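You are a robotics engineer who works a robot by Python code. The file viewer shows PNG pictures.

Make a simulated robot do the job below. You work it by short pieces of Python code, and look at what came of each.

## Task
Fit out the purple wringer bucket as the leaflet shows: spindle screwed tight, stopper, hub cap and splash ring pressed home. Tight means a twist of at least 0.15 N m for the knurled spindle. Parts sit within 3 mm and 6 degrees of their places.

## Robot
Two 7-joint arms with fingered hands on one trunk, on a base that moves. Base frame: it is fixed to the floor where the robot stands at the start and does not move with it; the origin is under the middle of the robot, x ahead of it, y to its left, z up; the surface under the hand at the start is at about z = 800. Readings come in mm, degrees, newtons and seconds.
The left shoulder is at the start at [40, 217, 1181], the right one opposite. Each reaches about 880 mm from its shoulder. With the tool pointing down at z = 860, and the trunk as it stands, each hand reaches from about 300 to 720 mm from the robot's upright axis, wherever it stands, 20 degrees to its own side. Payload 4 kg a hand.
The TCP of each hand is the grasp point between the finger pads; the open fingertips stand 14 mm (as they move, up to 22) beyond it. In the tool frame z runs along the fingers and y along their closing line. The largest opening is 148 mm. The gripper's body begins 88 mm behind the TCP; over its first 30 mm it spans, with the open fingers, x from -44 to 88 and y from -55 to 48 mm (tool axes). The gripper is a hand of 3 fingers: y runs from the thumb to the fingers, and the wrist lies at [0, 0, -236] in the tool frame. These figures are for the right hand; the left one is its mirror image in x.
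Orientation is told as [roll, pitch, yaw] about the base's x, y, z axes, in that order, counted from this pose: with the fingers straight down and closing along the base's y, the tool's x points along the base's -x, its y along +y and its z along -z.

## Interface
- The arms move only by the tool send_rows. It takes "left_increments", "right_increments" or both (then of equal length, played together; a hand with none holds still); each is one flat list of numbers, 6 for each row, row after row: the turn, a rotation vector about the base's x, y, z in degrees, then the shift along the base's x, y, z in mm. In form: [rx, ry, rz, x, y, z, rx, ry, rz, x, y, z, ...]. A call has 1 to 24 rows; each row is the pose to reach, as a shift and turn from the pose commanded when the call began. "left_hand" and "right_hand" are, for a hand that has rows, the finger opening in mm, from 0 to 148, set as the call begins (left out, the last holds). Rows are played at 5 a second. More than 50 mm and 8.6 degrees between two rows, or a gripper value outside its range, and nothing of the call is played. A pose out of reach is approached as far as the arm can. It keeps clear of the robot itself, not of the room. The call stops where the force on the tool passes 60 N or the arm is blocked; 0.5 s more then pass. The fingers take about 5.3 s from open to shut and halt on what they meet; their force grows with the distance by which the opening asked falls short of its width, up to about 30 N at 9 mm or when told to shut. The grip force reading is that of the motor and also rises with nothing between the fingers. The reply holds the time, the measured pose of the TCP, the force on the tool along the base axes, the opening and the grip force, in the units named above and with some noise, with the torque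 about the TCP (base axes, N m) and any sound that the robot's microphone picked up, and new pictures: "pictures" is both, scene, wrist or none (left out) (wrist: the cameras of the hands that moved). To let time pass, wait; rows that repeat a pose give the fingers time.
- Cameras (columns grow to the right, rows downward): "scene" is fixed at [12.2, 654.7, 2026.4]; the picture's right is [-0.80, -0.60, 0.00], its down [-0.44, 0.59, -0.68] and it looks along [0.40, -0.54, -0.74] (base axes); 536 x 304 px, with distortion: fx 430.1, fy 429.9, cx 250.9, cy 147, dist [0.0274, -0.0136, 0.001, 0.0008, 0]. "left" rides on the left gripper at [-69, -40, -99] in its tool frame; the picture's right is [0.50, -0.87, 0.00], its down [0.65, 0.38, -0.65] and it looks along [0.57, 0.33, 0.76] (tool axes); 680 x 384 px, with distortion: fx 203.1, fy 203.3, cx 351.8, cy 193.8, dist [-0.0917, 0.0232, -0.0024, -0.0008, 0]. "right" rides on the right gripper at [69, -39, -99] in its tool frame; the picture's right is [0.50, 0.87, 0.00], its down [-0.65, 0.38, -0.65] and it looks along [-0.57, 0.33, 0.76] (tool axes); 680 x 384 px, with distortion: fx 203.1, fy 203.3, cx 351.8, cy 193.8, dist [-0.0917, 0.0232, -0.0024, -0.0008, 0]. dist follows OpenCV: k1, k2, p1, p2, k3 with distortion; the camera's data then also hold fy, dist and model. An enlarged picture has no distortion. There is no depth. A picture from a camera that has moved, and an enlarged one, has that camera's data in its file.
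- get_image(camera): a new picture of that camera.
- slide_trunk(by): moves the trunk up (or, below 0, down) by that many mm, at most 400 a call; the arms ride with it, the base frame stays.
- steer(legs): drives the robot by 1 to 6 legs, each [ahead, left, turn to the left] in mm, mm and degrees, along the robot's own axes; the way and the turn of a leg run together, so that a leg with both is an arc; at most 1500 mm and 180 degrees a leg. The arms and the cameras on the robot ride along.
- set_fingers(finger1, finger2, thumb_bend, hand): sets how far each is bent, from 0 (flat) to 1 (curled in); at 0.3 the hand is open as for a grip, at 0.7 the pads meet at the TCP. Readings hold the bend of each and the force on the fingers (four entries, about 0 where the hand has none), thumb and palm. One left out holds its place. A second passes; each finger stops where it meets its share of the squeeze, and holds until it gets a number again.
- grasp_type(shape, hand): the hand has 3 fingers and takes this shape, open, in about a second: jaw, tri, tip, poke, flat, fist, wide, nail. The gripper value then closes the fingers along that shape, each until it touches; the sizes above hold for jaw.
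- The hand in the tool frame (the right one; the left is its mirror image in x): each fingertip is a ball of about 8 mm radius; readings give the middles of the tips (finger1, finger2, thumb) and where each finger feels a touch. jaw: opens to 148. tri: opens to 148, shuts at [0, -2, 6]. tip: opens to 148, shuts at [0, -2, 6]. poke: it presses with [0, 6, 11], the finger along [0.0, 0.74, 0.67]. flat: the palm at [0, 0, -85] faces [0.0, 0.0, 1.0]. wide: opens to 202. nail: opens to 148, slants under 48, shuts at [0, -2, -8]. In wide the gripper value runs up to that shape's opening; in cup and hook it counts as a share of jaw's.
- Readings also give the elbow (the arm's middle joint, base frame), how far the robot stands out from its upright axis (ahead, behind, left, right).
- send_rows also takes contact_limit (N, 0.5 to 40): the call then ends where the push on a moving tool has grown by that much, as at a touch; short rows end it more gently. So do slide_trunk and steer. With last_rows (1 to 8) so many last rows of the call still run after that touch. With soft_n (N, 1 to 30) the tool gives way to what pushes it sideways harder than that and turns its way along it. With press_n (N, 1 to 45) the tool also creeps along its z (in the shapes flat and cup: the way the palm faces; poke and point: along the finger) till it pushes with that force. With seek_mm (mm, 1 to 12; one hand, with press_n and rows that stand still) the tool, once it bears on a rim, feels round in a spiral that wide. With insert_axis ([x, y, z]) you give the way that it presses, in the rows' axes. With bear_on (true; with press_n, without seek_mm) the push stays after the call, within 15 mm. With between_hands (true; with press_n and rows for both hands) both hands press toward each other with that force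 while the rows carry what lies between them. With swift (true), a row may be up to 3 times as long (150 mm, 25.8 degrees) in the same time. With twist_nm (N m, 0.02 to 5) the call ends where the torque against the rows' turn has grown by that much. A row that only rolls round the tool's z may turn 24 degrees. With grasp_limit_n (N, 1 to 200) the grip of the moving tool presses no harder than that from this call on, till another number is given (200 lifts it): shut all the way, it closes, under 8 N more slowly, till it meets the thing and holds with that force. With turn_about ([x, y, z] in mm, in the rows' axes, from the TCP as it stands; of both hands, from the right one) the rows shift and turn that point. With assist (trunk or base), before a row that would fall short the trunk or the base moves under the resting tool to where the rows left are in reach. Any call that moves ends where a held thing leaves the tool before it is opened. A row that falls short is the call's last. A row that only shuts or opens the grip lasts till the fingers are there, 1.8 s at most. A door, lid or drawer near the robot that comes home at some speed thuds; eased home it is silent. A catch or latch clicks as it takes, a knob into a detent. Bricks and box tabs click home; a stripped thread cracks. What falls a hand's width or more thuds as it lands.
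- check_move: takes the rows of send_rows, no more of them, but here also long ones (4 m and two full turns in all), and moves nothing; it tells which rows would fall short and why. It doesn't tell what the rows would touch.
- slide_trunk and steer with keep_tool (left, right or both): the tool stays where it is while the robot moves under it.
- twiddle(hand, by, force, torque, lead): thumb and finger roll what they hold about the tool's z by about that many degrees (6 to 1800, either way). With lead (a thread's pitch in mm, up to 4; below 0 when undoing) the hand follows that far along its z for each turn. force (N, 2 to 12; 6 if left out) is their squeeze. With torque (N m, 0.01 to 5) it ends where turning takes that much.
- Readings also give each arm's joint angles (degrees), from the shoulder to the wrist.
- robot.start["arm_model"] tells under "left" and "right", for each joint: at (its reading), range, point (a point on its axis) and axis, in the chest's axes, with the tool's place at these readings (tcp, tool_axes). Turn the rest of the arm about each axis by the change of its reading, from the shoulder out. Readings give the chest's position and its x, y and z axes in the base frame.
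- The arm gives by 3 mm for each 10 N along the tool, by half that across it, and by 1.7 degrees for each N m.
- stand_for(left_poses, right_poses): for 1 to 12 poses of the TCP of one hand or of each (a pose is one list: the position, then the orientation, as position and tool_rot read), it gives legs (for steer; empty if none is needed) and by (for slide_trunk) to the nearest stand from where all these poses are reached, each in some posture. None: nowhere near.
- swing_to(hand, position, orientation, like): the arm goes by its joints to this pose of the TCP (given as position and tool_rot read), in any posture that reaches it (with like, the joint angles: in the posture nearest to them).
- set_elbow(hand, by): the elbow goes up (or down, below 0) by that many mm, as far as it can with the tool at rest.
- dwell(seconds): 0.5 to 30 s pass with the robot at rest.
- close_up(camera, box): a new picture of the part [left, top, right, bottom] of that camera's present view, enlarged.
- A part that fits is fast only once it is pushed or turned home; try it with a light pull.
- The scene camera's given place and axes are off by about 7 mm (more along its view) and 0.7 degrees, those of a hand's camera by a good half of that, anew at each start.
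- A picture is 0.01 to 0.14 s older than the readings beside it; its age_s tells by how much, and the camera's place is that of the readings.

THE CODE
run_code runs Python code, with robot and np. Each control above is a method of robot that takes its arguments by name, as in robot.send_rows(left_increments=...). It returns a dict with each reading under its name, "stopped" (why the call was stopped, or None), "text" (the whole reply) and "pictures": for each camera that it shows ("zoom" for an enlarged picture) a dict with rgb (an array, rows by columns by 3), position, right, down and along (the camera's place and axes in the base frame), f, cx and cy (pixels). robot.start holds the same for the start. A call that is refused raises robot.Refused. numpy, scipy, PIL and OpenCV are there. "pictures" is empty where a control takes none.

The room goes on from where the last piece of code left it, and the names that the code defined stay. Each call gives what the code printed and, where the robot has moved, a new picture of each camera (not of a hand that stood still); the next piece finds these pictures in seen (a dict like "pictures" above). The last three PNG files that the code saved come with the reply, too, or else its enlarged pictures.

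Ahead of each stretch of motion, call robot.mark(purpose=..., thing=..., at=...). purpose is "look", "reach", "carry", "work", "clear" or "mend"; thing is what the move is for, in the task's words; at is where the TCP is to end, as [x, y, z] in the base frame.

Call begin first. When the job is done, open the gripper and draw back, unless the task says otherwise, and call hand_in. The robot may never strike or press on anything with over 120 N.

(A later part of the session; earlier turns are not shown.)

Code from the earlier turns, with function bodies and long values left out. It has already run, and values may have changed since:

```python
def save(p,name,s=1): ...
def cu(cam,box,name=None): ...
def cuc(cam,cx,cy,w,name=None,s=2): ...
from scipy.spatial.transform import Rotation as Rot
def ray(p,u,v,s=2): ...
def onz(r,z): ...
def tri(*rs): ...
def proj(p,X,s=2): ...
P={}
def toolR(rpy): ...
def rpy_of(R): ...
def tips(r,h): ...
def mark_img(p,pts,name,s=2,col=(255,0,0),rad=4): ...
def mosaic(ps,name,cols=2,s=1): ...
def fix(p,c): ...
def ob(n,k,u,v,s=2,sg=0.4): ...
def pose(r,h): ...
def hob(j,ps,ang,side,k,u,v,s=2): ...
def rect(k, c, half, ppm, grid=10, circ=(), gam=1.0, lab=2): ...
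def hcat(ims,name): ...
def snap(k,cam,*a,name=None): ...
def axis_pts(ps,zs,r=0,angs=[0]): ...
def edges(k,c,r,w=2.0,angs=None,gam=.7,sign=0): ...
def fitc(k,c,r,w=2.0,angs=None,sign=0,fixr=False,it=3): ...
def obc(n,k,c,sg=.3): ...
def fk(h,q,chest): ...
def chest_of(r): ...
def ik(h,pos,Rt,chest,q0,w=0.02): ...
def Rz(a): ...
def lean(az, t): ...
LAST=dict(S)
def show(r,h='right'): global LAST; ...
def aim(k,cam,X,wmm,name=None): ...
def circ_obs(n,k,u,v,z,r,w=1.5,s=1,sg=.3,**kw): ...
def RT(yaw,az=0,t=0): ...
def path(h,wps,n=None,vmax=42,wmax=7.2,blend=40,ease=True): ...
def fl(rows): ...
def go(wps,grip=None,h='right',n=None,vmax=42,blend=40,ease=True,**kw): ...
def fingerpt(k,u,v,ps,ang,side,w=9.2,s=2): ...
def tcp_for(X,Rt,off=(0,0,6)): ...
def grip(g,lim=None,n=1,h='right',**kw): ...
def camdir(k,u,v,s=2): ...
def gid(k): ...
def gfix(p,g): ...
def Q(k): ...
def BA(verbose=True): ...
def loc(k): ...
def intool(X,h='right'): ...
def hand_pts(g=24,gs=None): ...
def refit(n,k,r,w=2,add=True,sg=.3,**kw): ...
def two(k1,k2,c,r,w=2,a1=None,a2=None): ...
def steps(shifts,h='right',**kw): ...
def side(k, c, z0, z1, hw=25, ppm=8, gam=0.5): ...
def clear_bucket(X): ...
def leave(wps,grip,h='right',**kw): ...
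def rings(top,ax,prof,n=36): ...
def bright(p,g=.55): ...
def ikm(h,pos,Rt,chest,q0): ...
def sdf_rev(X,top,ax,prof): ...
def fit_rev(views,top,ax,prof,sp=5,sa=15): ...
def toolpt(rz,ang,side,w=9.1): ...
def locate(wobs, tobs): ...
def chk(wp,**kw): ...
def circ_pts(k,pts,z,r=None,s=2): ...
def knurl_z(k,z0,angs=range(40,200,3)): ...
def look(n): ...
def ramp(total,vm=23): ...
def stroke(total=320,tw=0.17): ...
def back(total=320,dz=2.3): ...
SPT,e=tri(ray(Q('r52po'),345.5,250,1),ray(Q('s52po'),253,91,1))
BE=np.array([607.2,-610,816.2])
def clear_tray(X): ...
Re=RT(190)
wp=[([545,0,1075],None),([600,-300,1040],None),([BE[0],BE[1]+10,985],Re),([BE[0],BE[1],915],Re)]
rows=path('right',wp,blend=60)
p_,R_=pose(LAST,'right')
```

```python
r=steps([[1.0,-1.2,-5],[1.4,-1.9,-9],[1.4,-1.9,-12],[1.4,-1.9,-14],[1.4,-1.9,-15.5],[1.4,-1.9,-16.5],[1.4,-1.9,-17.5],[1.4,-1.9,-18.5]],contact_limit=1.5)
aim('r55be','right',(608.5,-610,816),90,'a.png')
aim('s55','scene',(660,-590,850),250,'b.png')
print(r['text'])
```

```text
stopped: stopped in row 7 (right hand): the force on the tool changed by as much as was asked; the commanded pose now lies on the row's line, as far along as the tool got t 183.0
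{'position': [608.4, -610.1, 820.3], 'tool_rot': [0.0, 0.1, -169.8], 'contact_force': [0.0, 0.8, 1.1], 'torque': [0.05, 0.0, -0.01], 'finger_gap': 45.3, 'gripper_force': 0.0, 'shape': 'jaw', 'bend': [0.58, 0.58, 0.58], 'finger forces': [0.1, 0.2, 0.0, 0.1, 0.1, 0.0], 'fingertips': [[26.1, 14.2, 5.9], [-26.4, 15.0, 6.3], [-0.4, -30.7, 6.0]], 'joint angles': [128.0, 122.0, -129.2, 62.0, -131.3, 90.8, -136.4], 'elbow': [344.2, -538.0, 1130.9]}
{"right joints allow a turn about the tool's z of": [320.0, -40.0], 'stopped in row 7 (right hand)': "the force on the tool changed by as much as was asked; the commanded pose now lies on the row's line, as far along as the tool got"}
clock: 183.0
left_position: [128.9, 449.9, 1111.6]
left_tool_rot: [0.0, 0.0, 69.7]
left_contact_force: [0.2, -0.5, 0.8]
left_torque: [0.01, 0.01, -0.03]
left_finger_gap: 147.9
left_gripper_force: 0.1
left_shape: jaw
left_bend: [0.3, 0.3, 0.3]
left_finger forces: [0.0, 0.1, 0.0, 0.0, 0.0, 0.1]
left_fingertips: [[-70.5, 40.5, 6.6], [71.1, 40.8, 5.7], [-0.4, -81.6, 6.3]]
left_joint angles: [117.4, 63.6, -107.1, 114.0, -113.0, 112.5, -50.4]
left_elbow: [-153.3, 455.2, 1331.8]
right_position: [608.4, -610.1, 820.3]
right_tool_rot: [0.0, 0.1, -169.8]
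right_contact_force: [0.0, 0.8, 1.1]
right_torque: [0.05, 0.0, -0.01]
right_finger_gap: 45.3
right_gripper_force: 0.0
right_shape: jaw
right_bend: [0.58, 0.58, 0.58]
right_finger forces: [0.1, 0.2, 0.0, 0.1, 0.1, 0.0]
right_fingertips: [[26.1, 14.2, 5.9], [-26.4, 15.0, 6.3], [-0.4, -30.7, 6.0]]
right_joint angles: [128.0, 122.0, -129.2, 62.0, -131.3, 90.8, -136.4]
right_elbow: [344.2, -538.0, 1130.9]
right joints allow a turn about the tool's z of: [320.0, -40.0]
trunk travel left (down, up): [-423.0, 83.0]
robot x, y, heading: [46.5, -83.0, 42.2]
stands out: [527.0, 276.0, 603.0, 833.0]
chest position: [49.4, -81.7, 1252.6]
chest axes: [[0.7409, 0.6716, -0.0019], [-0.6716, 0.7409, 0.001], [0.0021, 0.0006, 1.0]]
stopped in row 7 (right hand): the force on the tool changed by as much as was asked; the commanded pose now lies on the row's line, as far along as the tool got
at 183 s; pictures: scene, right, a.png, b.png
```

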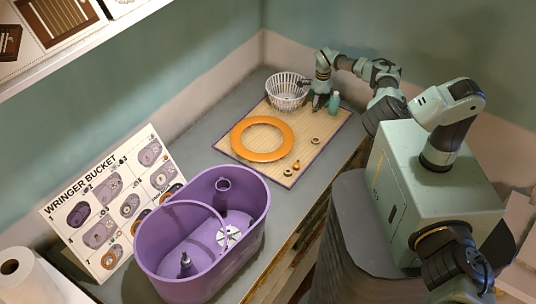

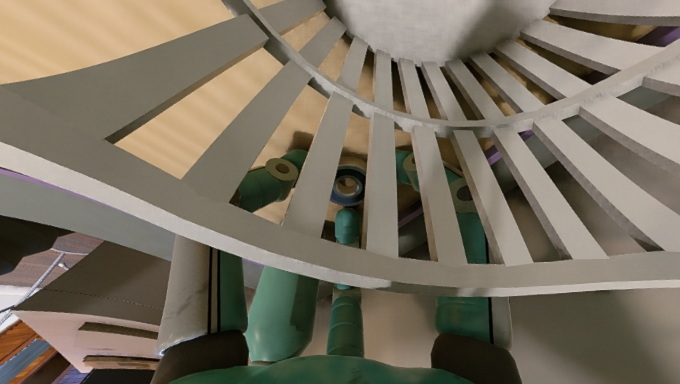

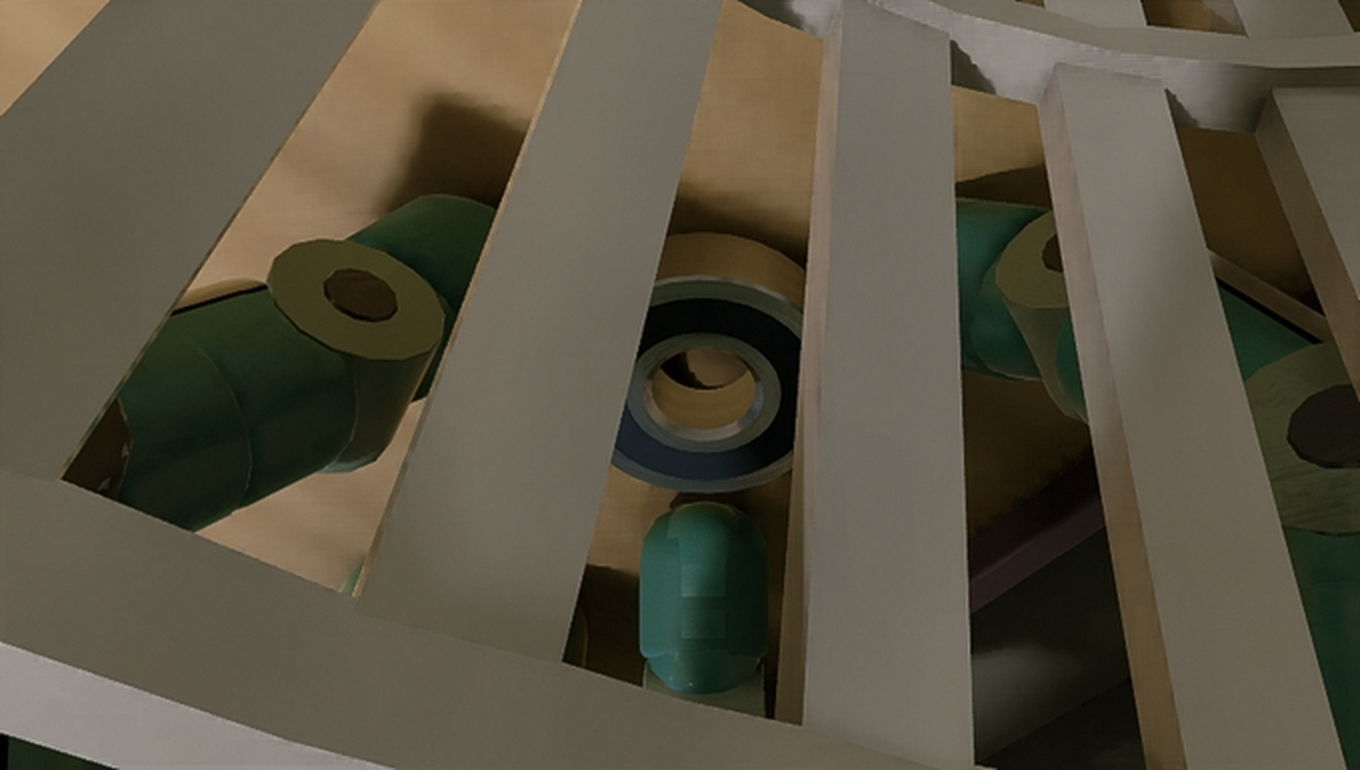

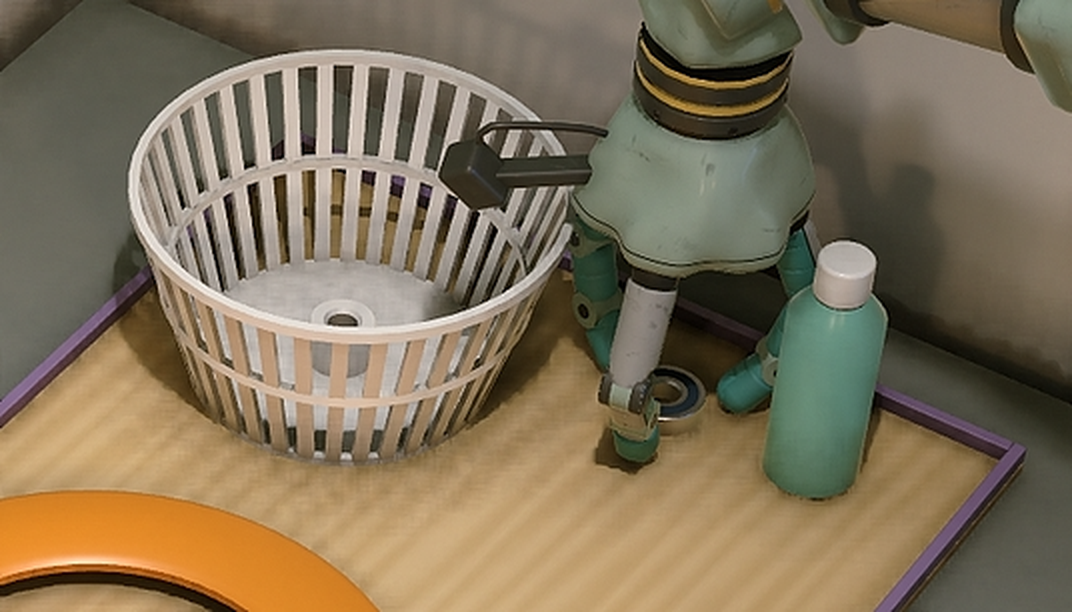

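```python
print(fitc('r55be',(608.5,-610,816.2),14.2,2,sign=1))
r=grip(0,9,2)
aim('r56be','right',(608.5,-610,816),90,'a.png')
aim('s56','scene',(608,-610,816),90,'b.png')
```

```text
(array([ 608.2, -610.6,  816.2]), 14.25, 0.39, 65)
stopped: None t 184.3
{'position': [608.8, -610.3, 820.0], 'tool_rot': [0.0, 0.1, -169.8], 'contact_force': [0.5, -1.1, 0.8], 'mean force': [-0.13, 0.1, 0.71], 'torque': [0.01, 0.01, 0.01], 'finger_gap': 29.9, 'gripper_force': 9.4, 'shape': 'jaw', 'bend': [0.63, 0.62, 0.62], 'finger forces': [7.6, 7.6, 0.0, 0.0, 7.8, 0.1], 'fingertips': [[19.3, 10.8, 5.5], [-18.5, 10.9, 5.6], [-0.2, -20.5, 6.5]], 'touch': [[14.9, 8.6, 4.6], [-13.8, 9.6, 5.6], [0.1, -16.2, 5.5]], 'joint angles': [128.1, 121.9, -129.3, 61.9, -131.3, 90.8, -136.5], 'elbow': [346.8, -538.2, 1130.2]}
{'left_mean force': [-0.04, -0.02, 0.0], "right joints allow a turn about the tool's z of": [320.0, -40.0]}
at 184 s; pictures: scene, right, a.png, b.png
```

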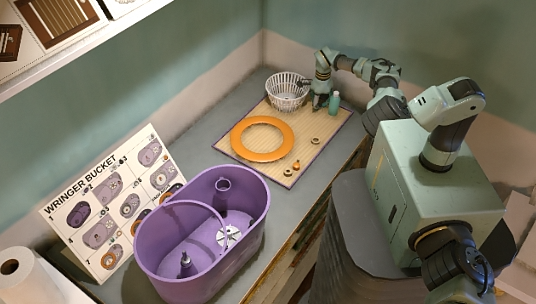

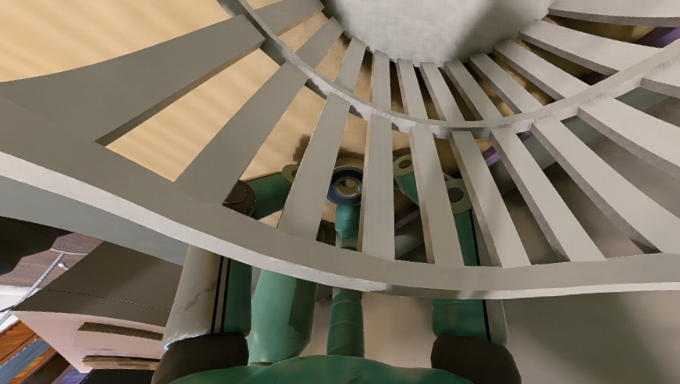

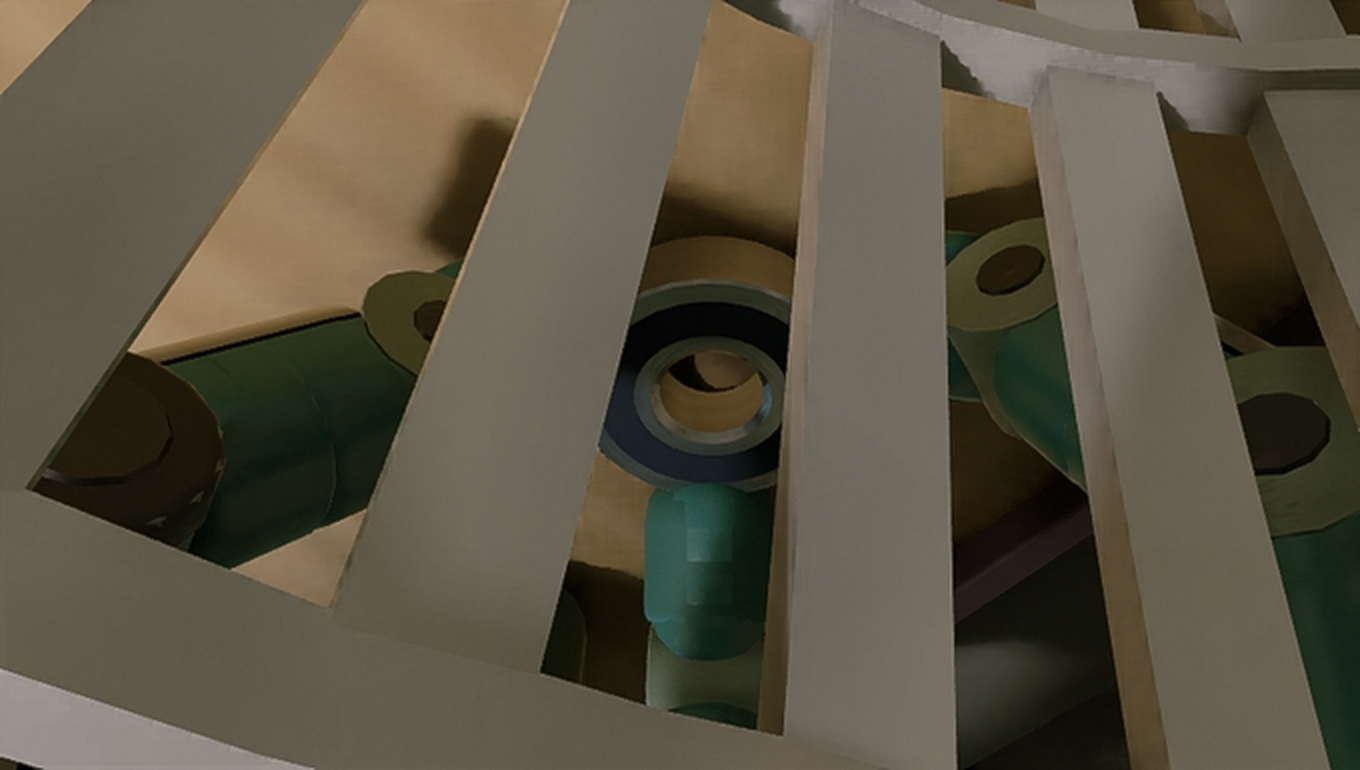

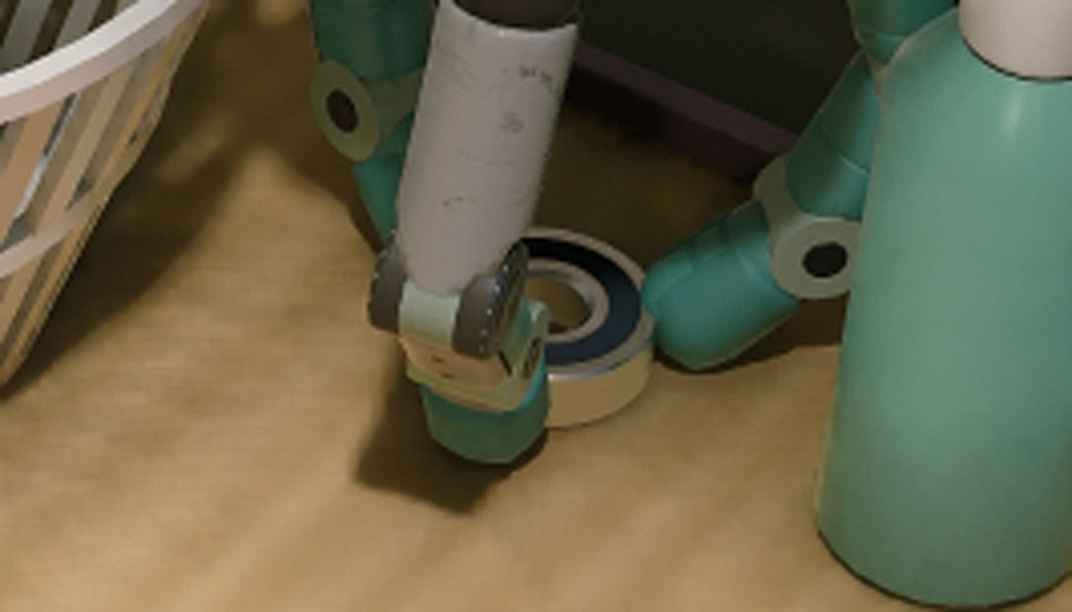

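```python
robot.mark(purpose='carry',thing='bearing',at=[536,278,915])
r=steps([[0,0,z] for z in (3,8,16,27,42,60,78,96,110,118,122)])
p,Rm=pose(LAST,'right')
aim('r57be','right',p+[0,0,-4],60,'a.png')
f=fitc('r57be',p+[0,0,-3.8],14.2,2,sign=1);print(f,intool(f[0]))
aim('s57','scene',p+[0,0,-4],90,'b.png')
aim('s57b','scene',(660,-590,850),250,'c.png')
```

```text
stopped: None t 187.0
{'position': [609.1, -610.9, 942.1], 'tool_rot': [0.0, 0.2, -169.8], 'contact_force': [0.0, 0.0, 0.0], 'torque': [0.03, 0.0, 0.02], 'finger_gap': 29.9, 'gripper_force': 9.9, 'shape': 'jaw', 'bend': [0.63, 0.63, 0.62], 'finger forces': [7.7, 7.6, 0.0, 0.1, 7.7, 0.0], 'fingertips': [[19.3, 10.8, 5.5], [-18.5, 10.9, 5.6], [-0.2, -20.5, 6.5]], 'touch': [[15.2, 8.3, 4.7], [-14.2, 9.5, 4.9], [-1.1, -16.4, 5.9]], 'joint angles': [106.6, 120.4, -105.3, 72.7, -130.4, 104.5, -137.2], 'elbow': [331.7, -558.1, 1197.7]}
{"right joints allow a turn about the tool's z of": [320.0, -40.0]}
(array([ 609. , -612.5,  938.3]), 14.46, 0.04, 90) [-0.4  1.5  3.8]
at 187 s; pictures: scene, right, a.png, b.png, c.png
```

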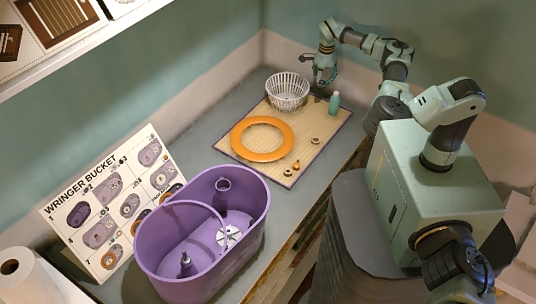

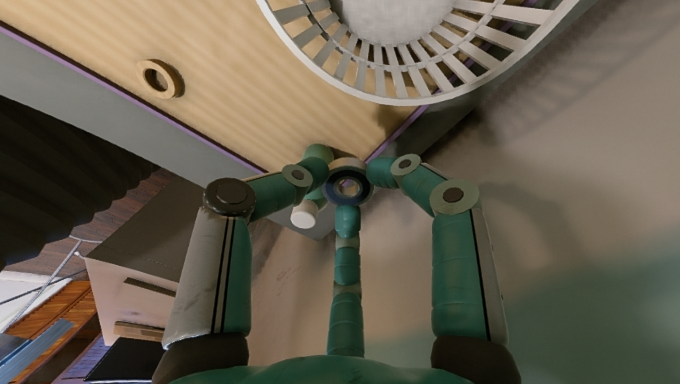

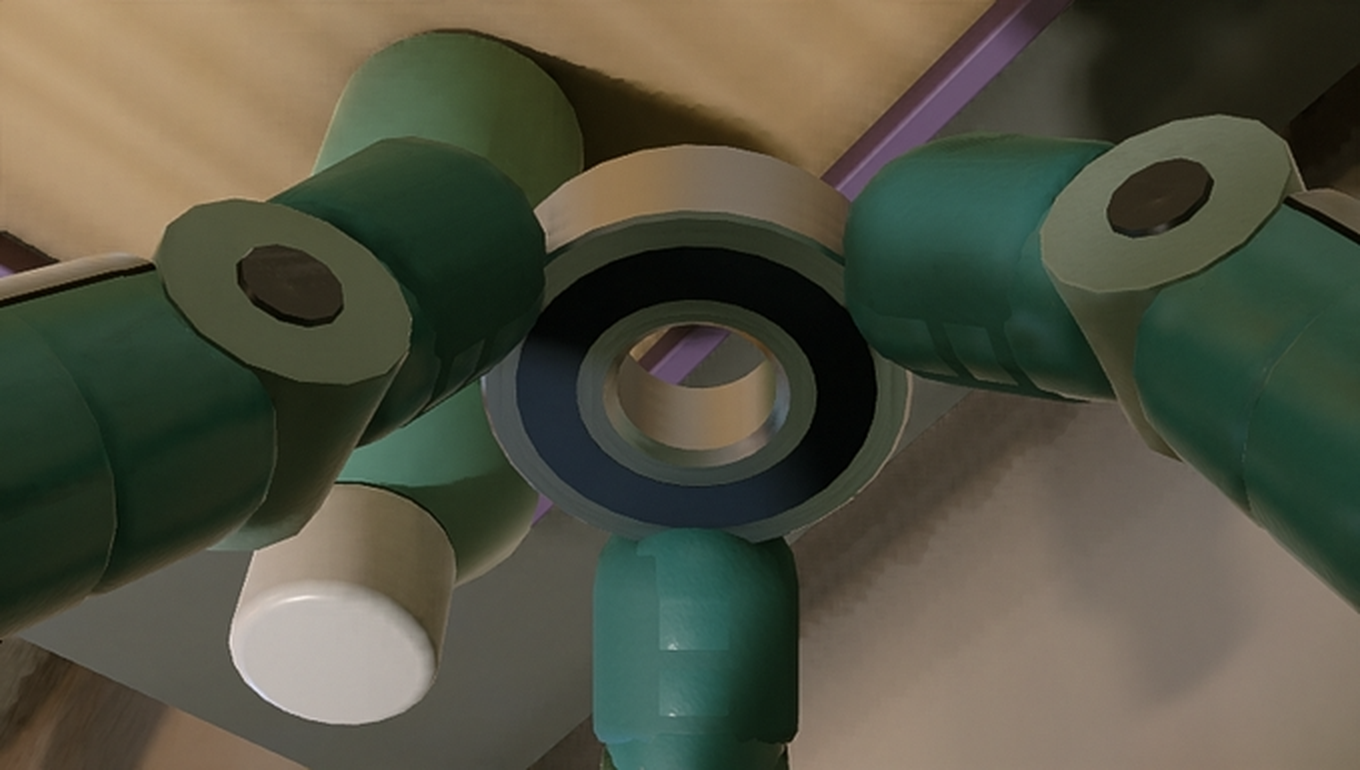

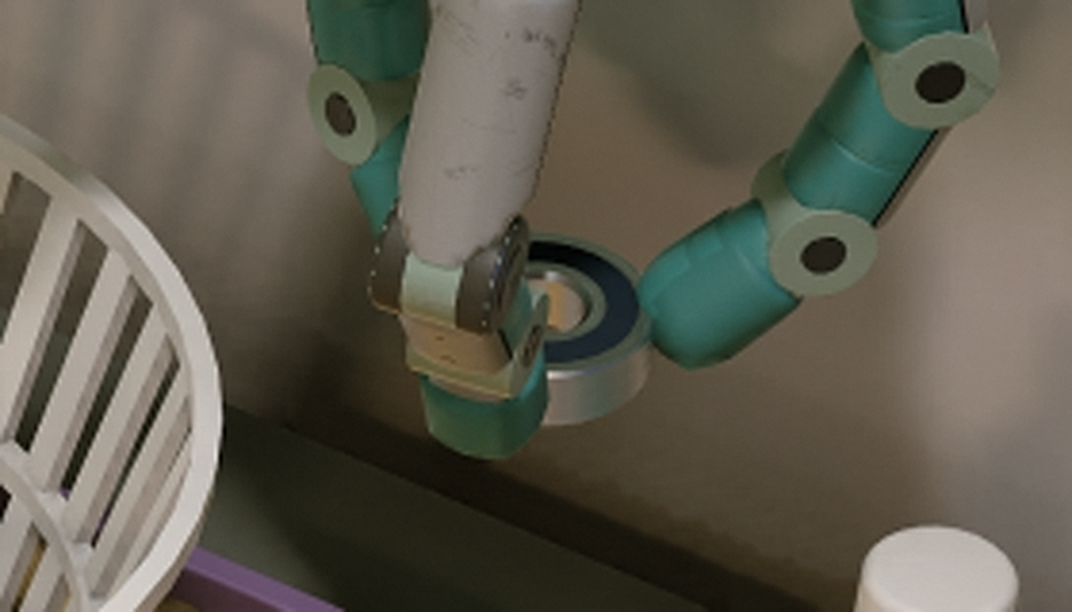

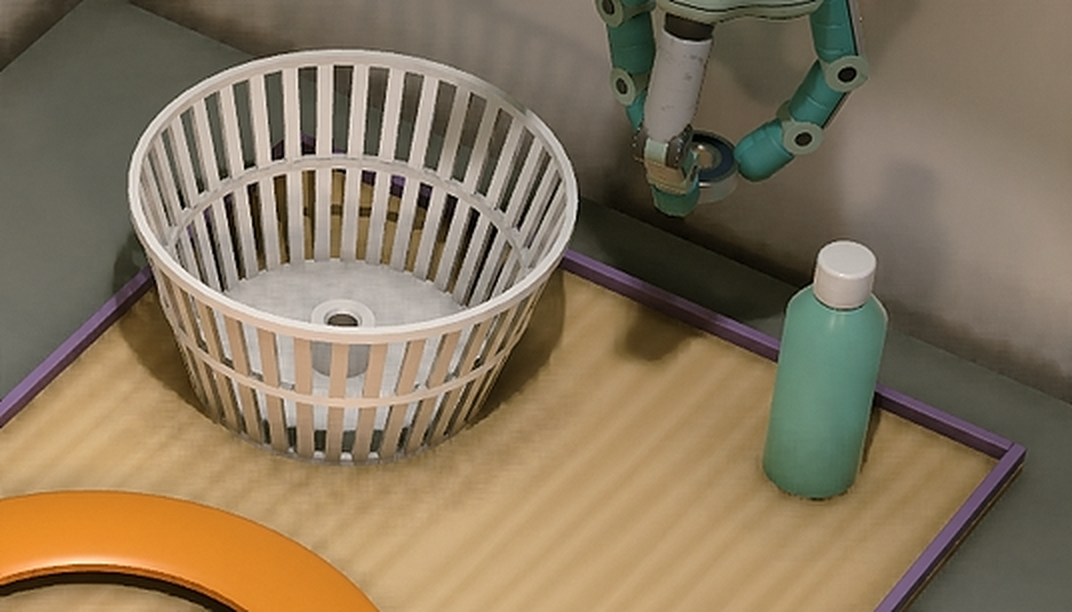

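```python
wp=[((605,-560,975),None),((598,-380,1020),None),((580,-90,1070),None),((540,278,1068),None),((536,278,972),Re)]
if chk(wp,blend=70,vmax=47):
    pass
print(SPT)
for z in (1000,972,940,913): print(z,clear_bucket(np.array([536,278,z])+hand_pts(45)@Re.T))
rows=path('right',wp,blend=70,vmax=47);p,Rm=pose(LAST,'right')
for r_ in rows: print((p+r_[3:]).round(0),clear_bucket(p+r_[3:]+hand_pts(30)@Re.T))
```

```text
24 0.0 44.9 every row is in reach
[535.9 277.2 945. ]
1000 [ 54.6  54.6 183.7 194. ]
972 [ 45.6  45.6 180.3 173.5]
940 [ 21.8  21.8 169.2 148.4]
913 [ 18.4  19.9 163.6 129.7]
[ 608. -598.  950.] [516.6 690.7 559.6 630.5]
[ 606. -573.  966.] [489.9 665.2 534.8 610.5]
[ 604. -531.  982.] [447.4 623.5 494.4 576.3]
[ 602. -488.  993.] [404.2 580.1 452.3 539.9]
[ 600. -444. 1004.] [361.6 537.  410.7 504.8]
[ 599. -400. 1014.] [319.2 494.  369.7 470.2]
[ 596. -356. 1023.] [277.3 451.1 329.3 435.4]
[ 594. -312. 1032.] [235.9 408.2 289.6 401.8]
[ 591. -268. 1039.] [195.7 365.6 251.3 370.2]
[ 588. -224. 1047.] [158.1 323.7 214.7 341.6]
[ 586. -180. 1055.] [122.2 282.6 178.5 315.1]
[ 583. -136. 1062.] [ 88.1 242.8 146.5 292. ]
[ 579.  -91. 1067.] [ 59.5 203.8 117.3 267.7]
[ 575.  -46. 1069.] [ 46.3 164.6  94.8 246.4]
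[ 570.   -2. 1070.] [ 46.5 124.4  87.5 229.3]
[ 566.   43. 1069.] [ 48.   88.3  87.3 219.4]
[ 561.   88. 1069.] [ 61.3  56.3  87.  216.7]
[ 556.  132. 1069.] [ 68.8  45.8  96.6 215.8]
[ 551.  177. 1069.] [ 75.2  45.5 122.7 218. ]
[ 546.  222. 1068.] [ 81.5  56.9 157.6 228.3]
[ 541.  264. 1058.] [ 81.1  76.4 190.3 236.4]
[ 538.  278. 1017.] [ 66.3  65.2 189.8 210.2]
[537. 278. 987.] [ 54.8  54.8 184.1 187.8]
[536. 278. 972.] [ 45.6  45.6 180.9 176.3]
at 187 s; pictures: scene
```

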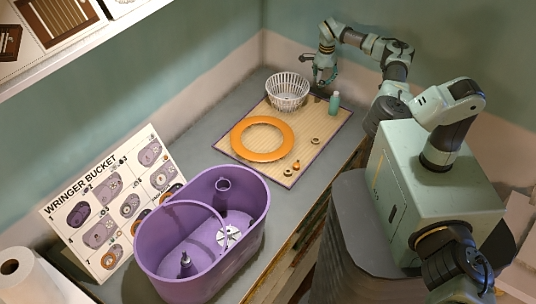

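```python
r=go(wp,blend=70,vmax=47)
p,Rm=pose(LAST,'right')
aim('r58','right',(536,278,950),70,'a.png')
f=fitc('r58',p+[0,0,-2.6],14.2,2,sign=1);print(f,intool(f[0]))
aim('s58','scene',(536,278,940),110,'b.png')
```

```text
stopped: None t 192.4
{'position': [536.1, 281.4, 972.8], 'tool_rot': [0.1, -0.2, -170.2], 'contact_force': [0.1, -0.1, -1.1], 'torque': [0.01, -0.02, 0.01], 'finger_gap': 29.8, 'gripper_force': 9.0, 'shape': 'jaw', 'bend': [0.63, 0.62, 0.62], 'finger forces': [7.6, 7.6, 0.0, 0.0, 7.5, 0.1], 'fingertips': [[19.3, 10.8, 5.5], [-20.0, 11.7, 4.8], [-0.2, -20.5, 6.5]], 'touch': [[14.8, 7.8, 5.1], [-15.6, 9.1, 4.7], [0.2, -16.2, 6.2]], 'joint angles': [90.9, 10.7, -101.0, 62.3, -113.6, 96.7, -35.8], 'elbow': [516.7, -1.5, 1252.6]}
{"right joints allow a turn about the tool's z of": [230.0, -130.0]}
(array([536.1, 278.9, 970.2]), 14.2, 0.04, 90) [-0.4  2.5  2.6]
at 192 s; pictures: scene, right, a.png, b.png
```

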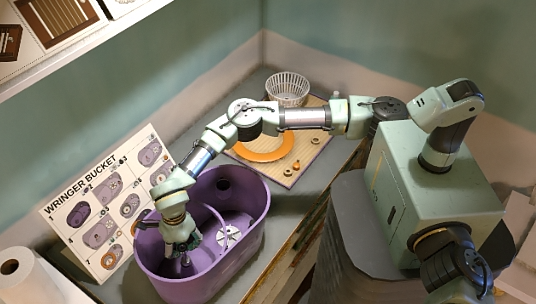

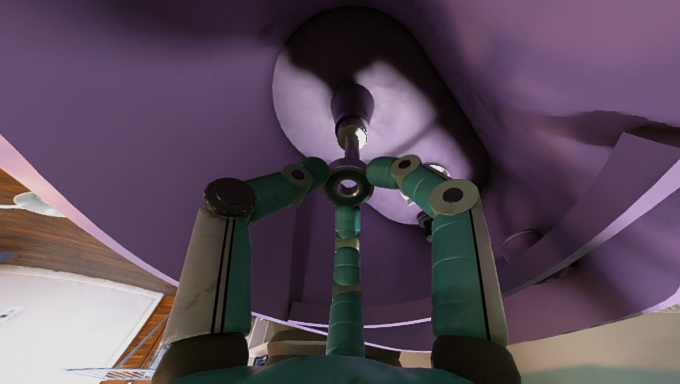

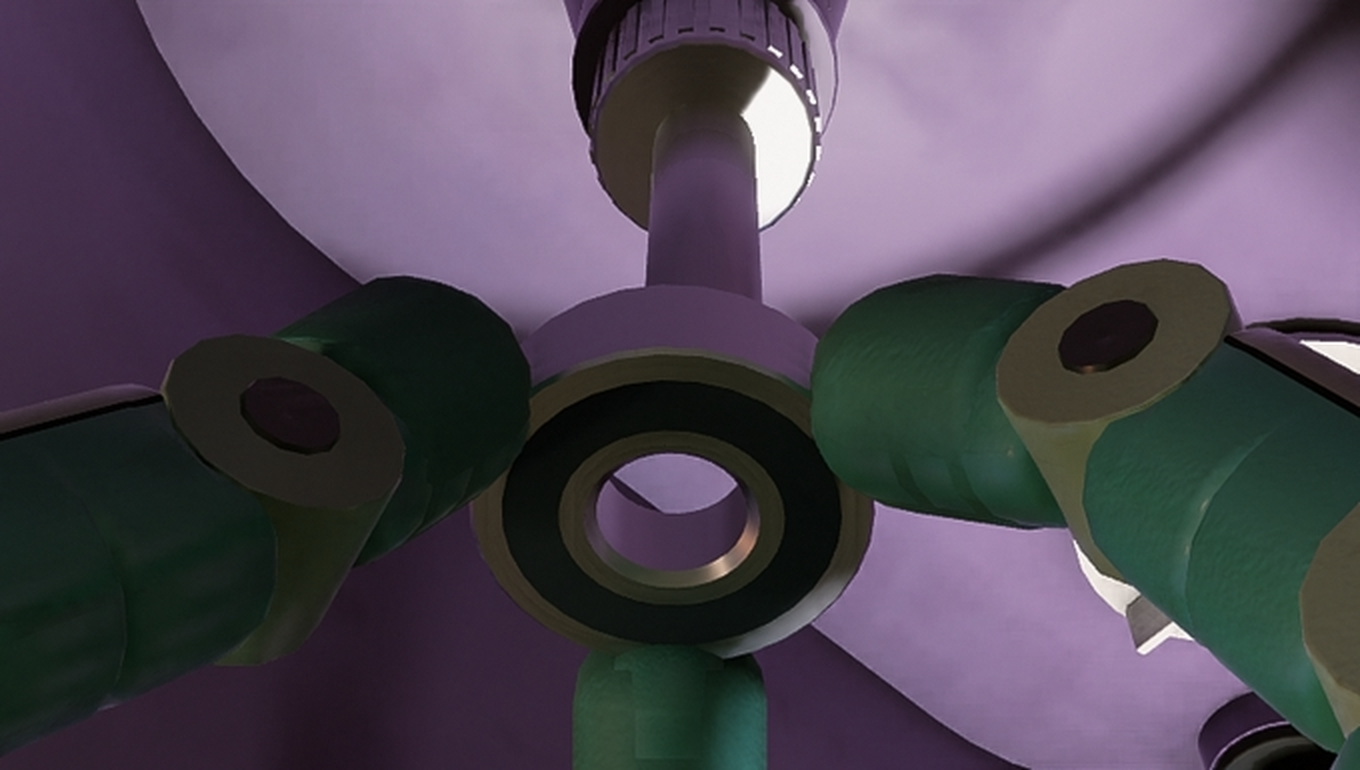

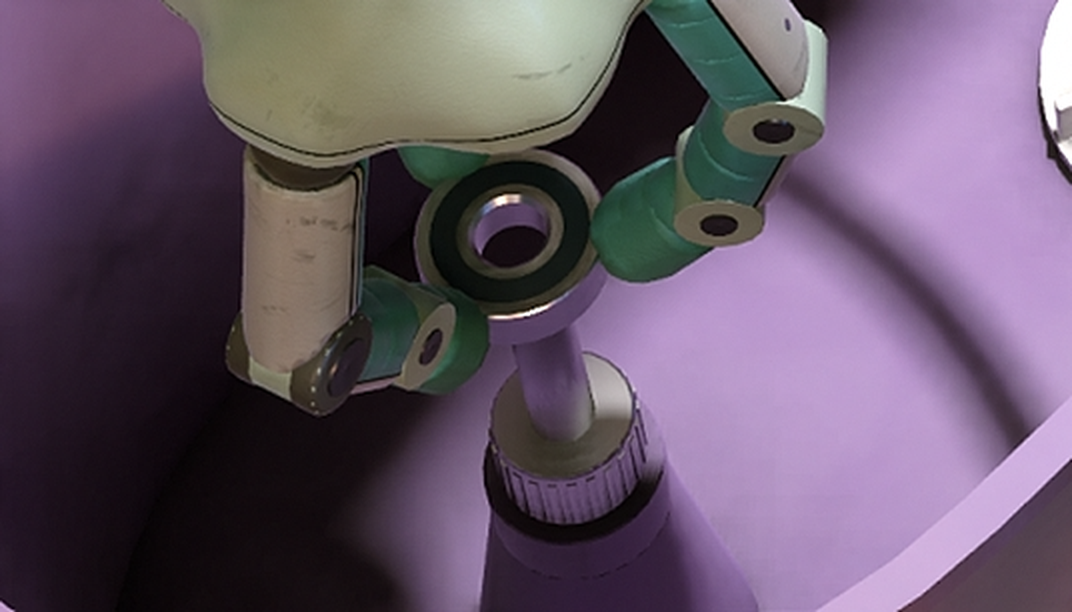

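```python
cb=onz(ray(Q('s58'),510,231),970.2);print(cb)
fb=fitc('s58',cb,14.2,1.5,sign=1);print(fb)
cb=two('r58','s58',(536.1,278.9,970.2),14.2,1.5)
ck=onz(ray(Q('s58'),563,415),899.7);print(ck)
fk=fitc('s58',ck,13.3,1.2);print(fk)
ck2=onz(ray(Q('r58'),704,140),899.7);print(ck2)
fk2=fitc('r58',ck2,13.3,1.2);print(fk2)
print(tri(ray(Q('s58'),*proj(Q('s58'),fk[0],1)[0],1),ray(Q('r58'),*proj(Q('r58'),fk2[0],1)[0],1)))
print(tri(ray(Q('s58'),*proj(Q('s58'),fb[0],1)[0],1),ray(Q('r58'),*proj(Q('r58'),f[0],1)[0],1)))
print(Q('r58')['position'],intool(Q('r58')['position']),intool(P['r58']['position']))
```

```text
[535.6 280.  970.2]
(array([535.7, 280. , 970.2]), 14.21, 0.03, 90)
[536.  279.3 969.9] [0.5 0.5] (14.24, 0.05, 90) (14.21, 0.03, 90) tool [-0.4  2.   2.9]
[535.9 277.8 899.7]
(array([536.2, 277.8, 899.7]), 13.39, 0.14, 74)
[537.9 276.7 899.7]
(array([537.4, 276.9, 899.7]), 13.24, 0.19, 73)
(array([536.9, 276.9, 898.3]), array([0.4, 0.4]))
(array([536. , 279.3, 969.9]), array([0.5, 0.5]))
[ 601.2  329.3 1069.4] [ 72.  -36.  -96.9] [ 67.2 -38.  -98.8]
at 192 s; pictures: none, as the robot has not moved
```

```python
r=steps([[0.3,-1.5,-3],[0.4,-2.2,-7]]+[[0.4,-2.2,-z] for z in (11,14,17,20,24,29,34,39,44,49,53,56,58,59.5,60.5,61.5,62.5)],contact_limit=2.5)
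p,Rm=pose(LAST,'right')
aim('r59','right',p+[0,0,0],70,'a.png')
aim('s59','scene',p+[0,0,0],110,'b.png')
cb=two('r59','s59',(536.2,277.5,p[2]-2.9),14.2,1.5)
```

```text
stopped: stopped in row 8 (right hand): the force on the tool changed by as much as was asked; the commanded pose now lies on the row's line, as far along as the tool got t 194.5
{'position': [534.8, 277.5, 952.4], 'tool_rot': [0.0, -0.2, -170.2], 'contact_force': [2.1, 0.6, -1.9], 'torque': [-0.02, -0.04, 0.0], 'finger_gap': 29.7, 'gripper_force': 9.6, 'shape': 'jaw', 'bend': [0.63, 0.63, 0.62], 'finger forces': [8.1, 7.0, 0.0, 0.1, 7.9, 0.1], 'fingertips': [[19.3, 10.8, 5.5], [-19.0, 11.6, 4.8], [-0.3, -21.6, 6.2]], 'touch': [[14.3, 7.8, 4.8], [-14.3, 9.6, 5.6], [0.2, -16.8, 5.5]], 'joint angles': [88.9, 11.0, -101.2, 62.6, -114.3, 94.7, -34.7], 'elbow': [521.5, -1.0, 1239.9]}
{"right joints allow a turn about the tool's z of": [230.0, -130.0], 'stopped in row 8 (right hand)': "the force on the tool changed by as much as was asked; the commanded pose now lies on the row's line, as far along as the tool got"}
[536.6 276.8 948.9] [0.3 0.3] (14.26, 0.04, 89) (14.2, 0.03, 87) tool [1.6 1.  3.5]
at 195 s; pictures: scene, right, a.png, b.png
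```

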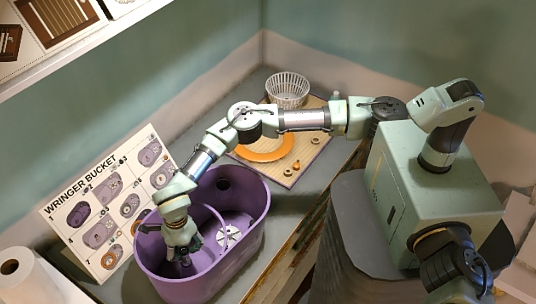

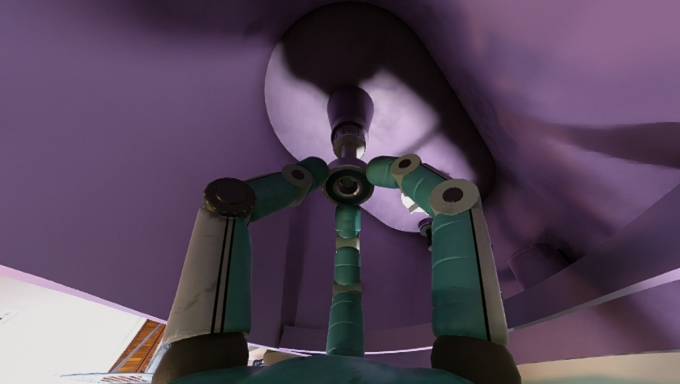

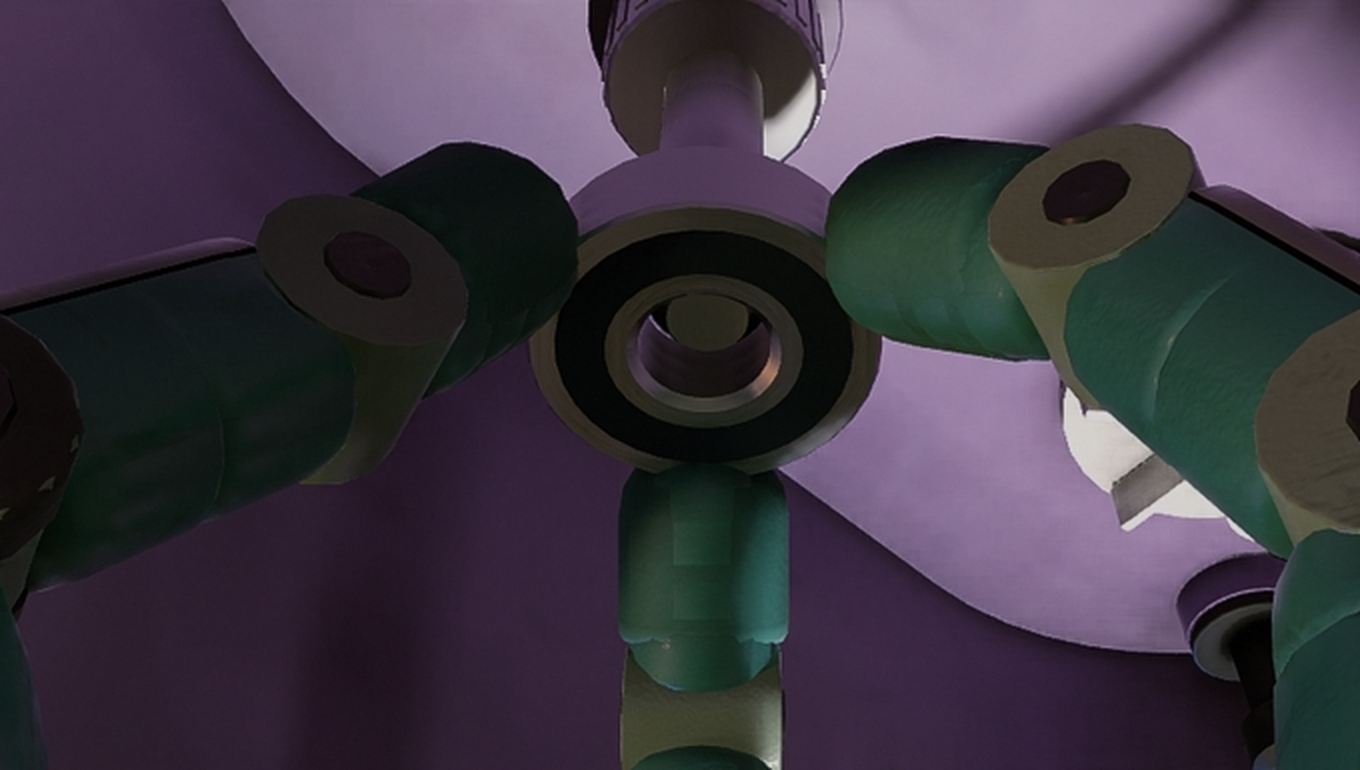

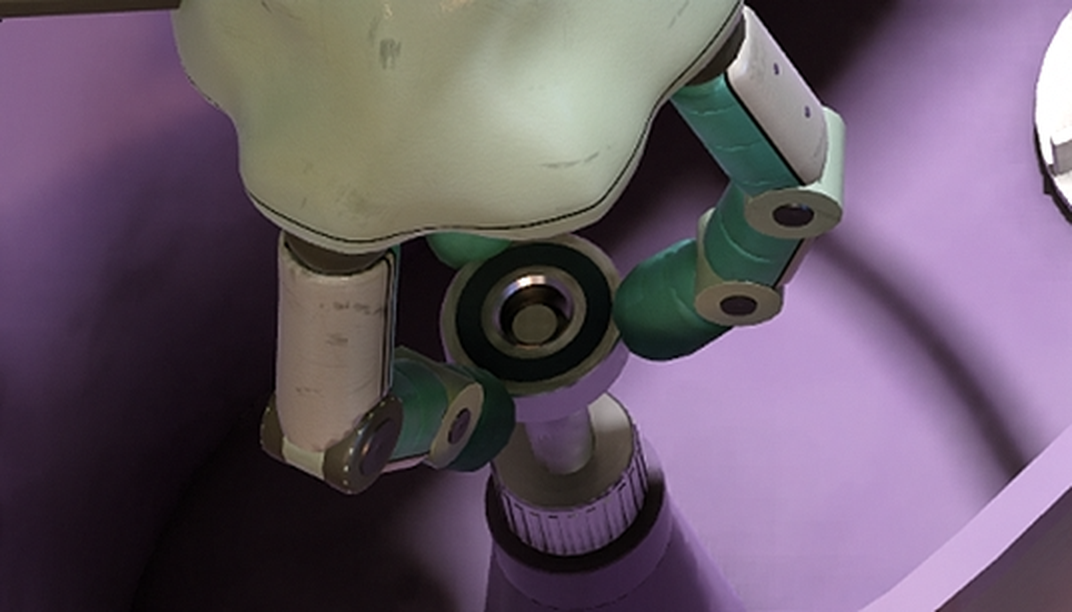

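```python
r=steps([[0.5,0.2,-3]]+[[0.7,0.2,-z] for z in (8,13,18,23,28,32,35,37,38.2,39.2,40.2,41)],contact_limit=4.5)
p,Rm=pose(LAST,'right')
aim('r60','right',p+[0,0,0],70,'a.png')
aim('s60','scene',p+[0,0,0],110,'b.png')
cb=two('r60','s60',(536.4,277.3,p[2]-3.2),14.2,1.5)
```

```text
stopped: None t 197.6
{'position': [535.9, 278.8, 912.1], 'tool_rot': [0.0, -0.2, -170.3], 'contact_force': [1.2, 0.0, 1.1], 'torque': [0.0, -0.06, 0.01], 'finger_gap': 29.6, 'gripper_force': 9.3, 'shape': 'jaw', 'bend': [0.63, 0.63, 0.62], 'finger forces': [8.3, 7.7, 0.1, 0.1, 7.4, 0.0], 'fingertips': [[19.3, 10.8, 5.5], [-19.0, 11.6, 4.8], [-0.2, -21.7, 5.9]], 'touch': [[15.9, 7.9, 5.5], [-14.4, 9.8, 4.5], [0.0, -16.0, 6.1]], 'joint angles': [84.9, 9.9, -101.7, 59.8, -115.1, 91.1, -34.4], 'elbow': [513.2, 6.0, 1214.1]}
{"right joints allow a turn about the tool's z of": [220.0, -140.0]}
[536.8 277.3 908.5] [0.1 0.1] (14.29, 0.03, 86) (14.17, 0.03, 78) tool [0.6 1.6 3.6]
at 198 s; pictures: scene, right, a.png, b.png
```

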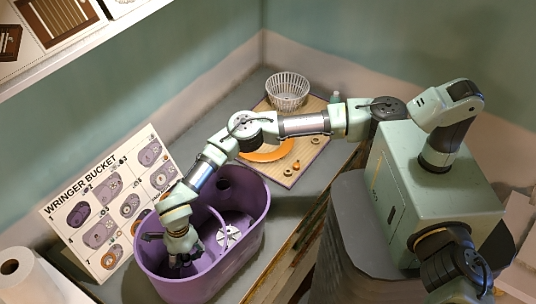

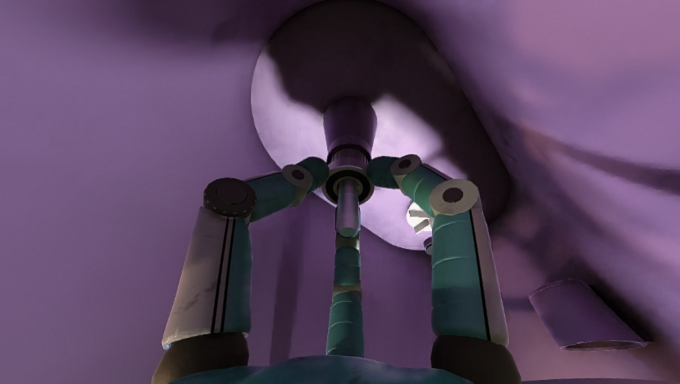

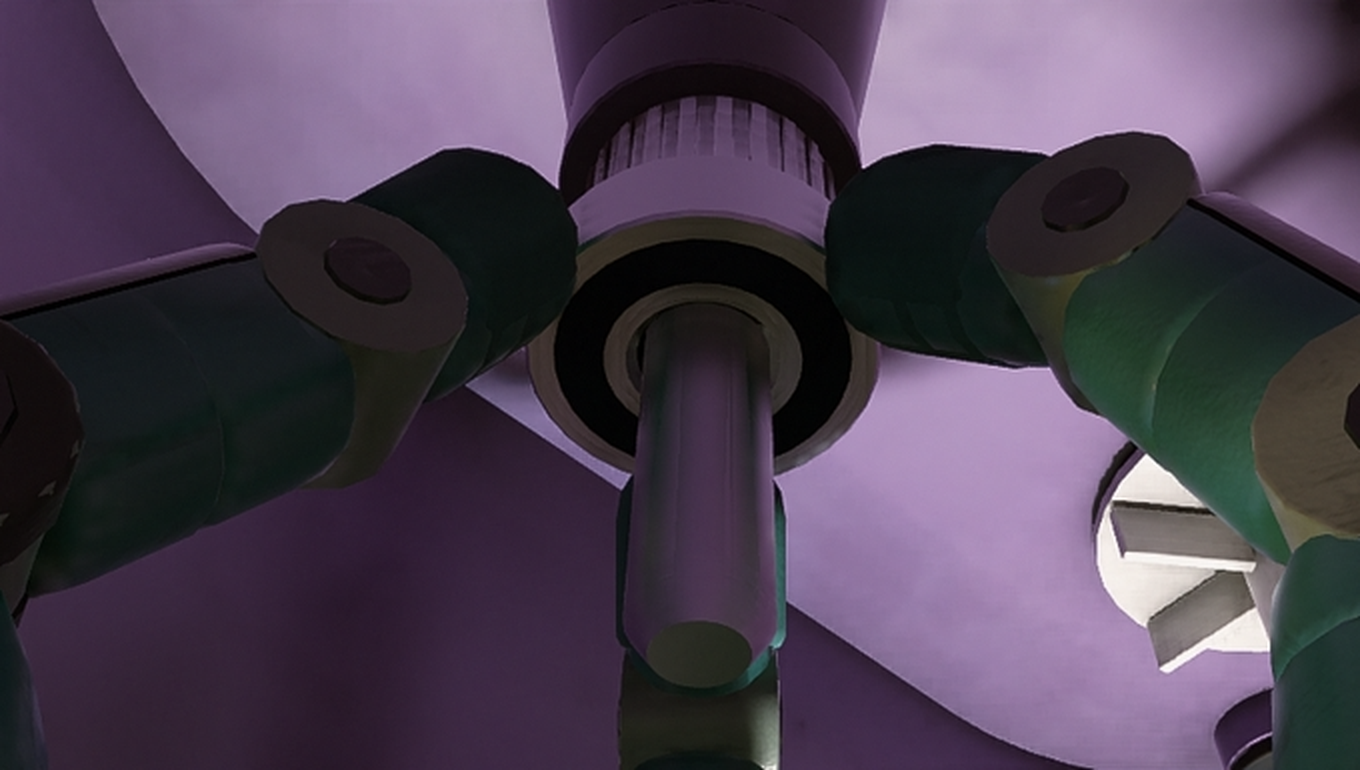

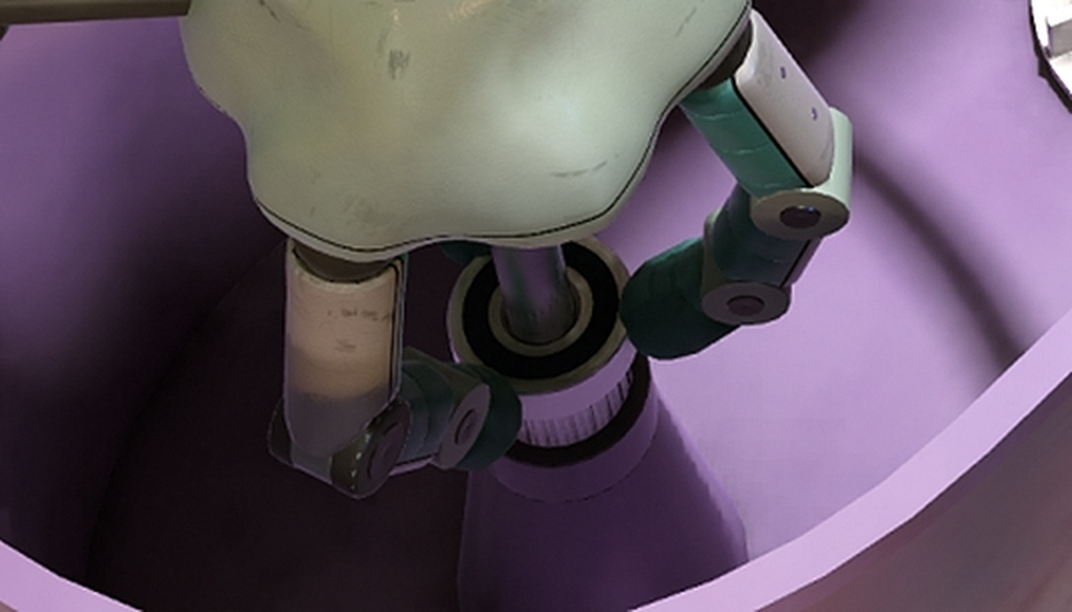

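```python
p,Rm=pose(LAST,'right')
for yaw in (190,160):
  Rb=RT(yaw)
  wp=[((p[0],p[1],1065),Rm),((600,-90,1065),None),((731,-554.6,985),Rb),((731,-554.6,925),Rb)]
  chk(wp,blend=60,vmax=49)
  rows=np.vstack([path('right',wp,n=12,blend=60)]+[np.r_[(Rot.from_matrix(Rb)*Rot.from_matrix(Rm).inv()).as_rotvec(degrees=True),np.array([731,-554.6,z])-p] for z in (900,870,850,840,830,825)])
  c=robot.check_move(right_increments=fl(rows));print(c['text'][:700])
```

```text
24 0.0 47.5 every row is in reach
every row is in reach
right fingertips at the last pose, as now bent (base frame): [[752.0, -564.0, 820.0], [715.0, -571.0, 820.0], [728.0, -536.0, 819.0]]
24 2.0 47.5 every row is in reach
every row is in reach
right fingertips at the last pose, as now bent (base frame): [[746.0, -574.0, 820.0], [710.0, -561.0, 820.0], [739.0, -537.0, 819.0]]
at 198 s; pictures: scene
```

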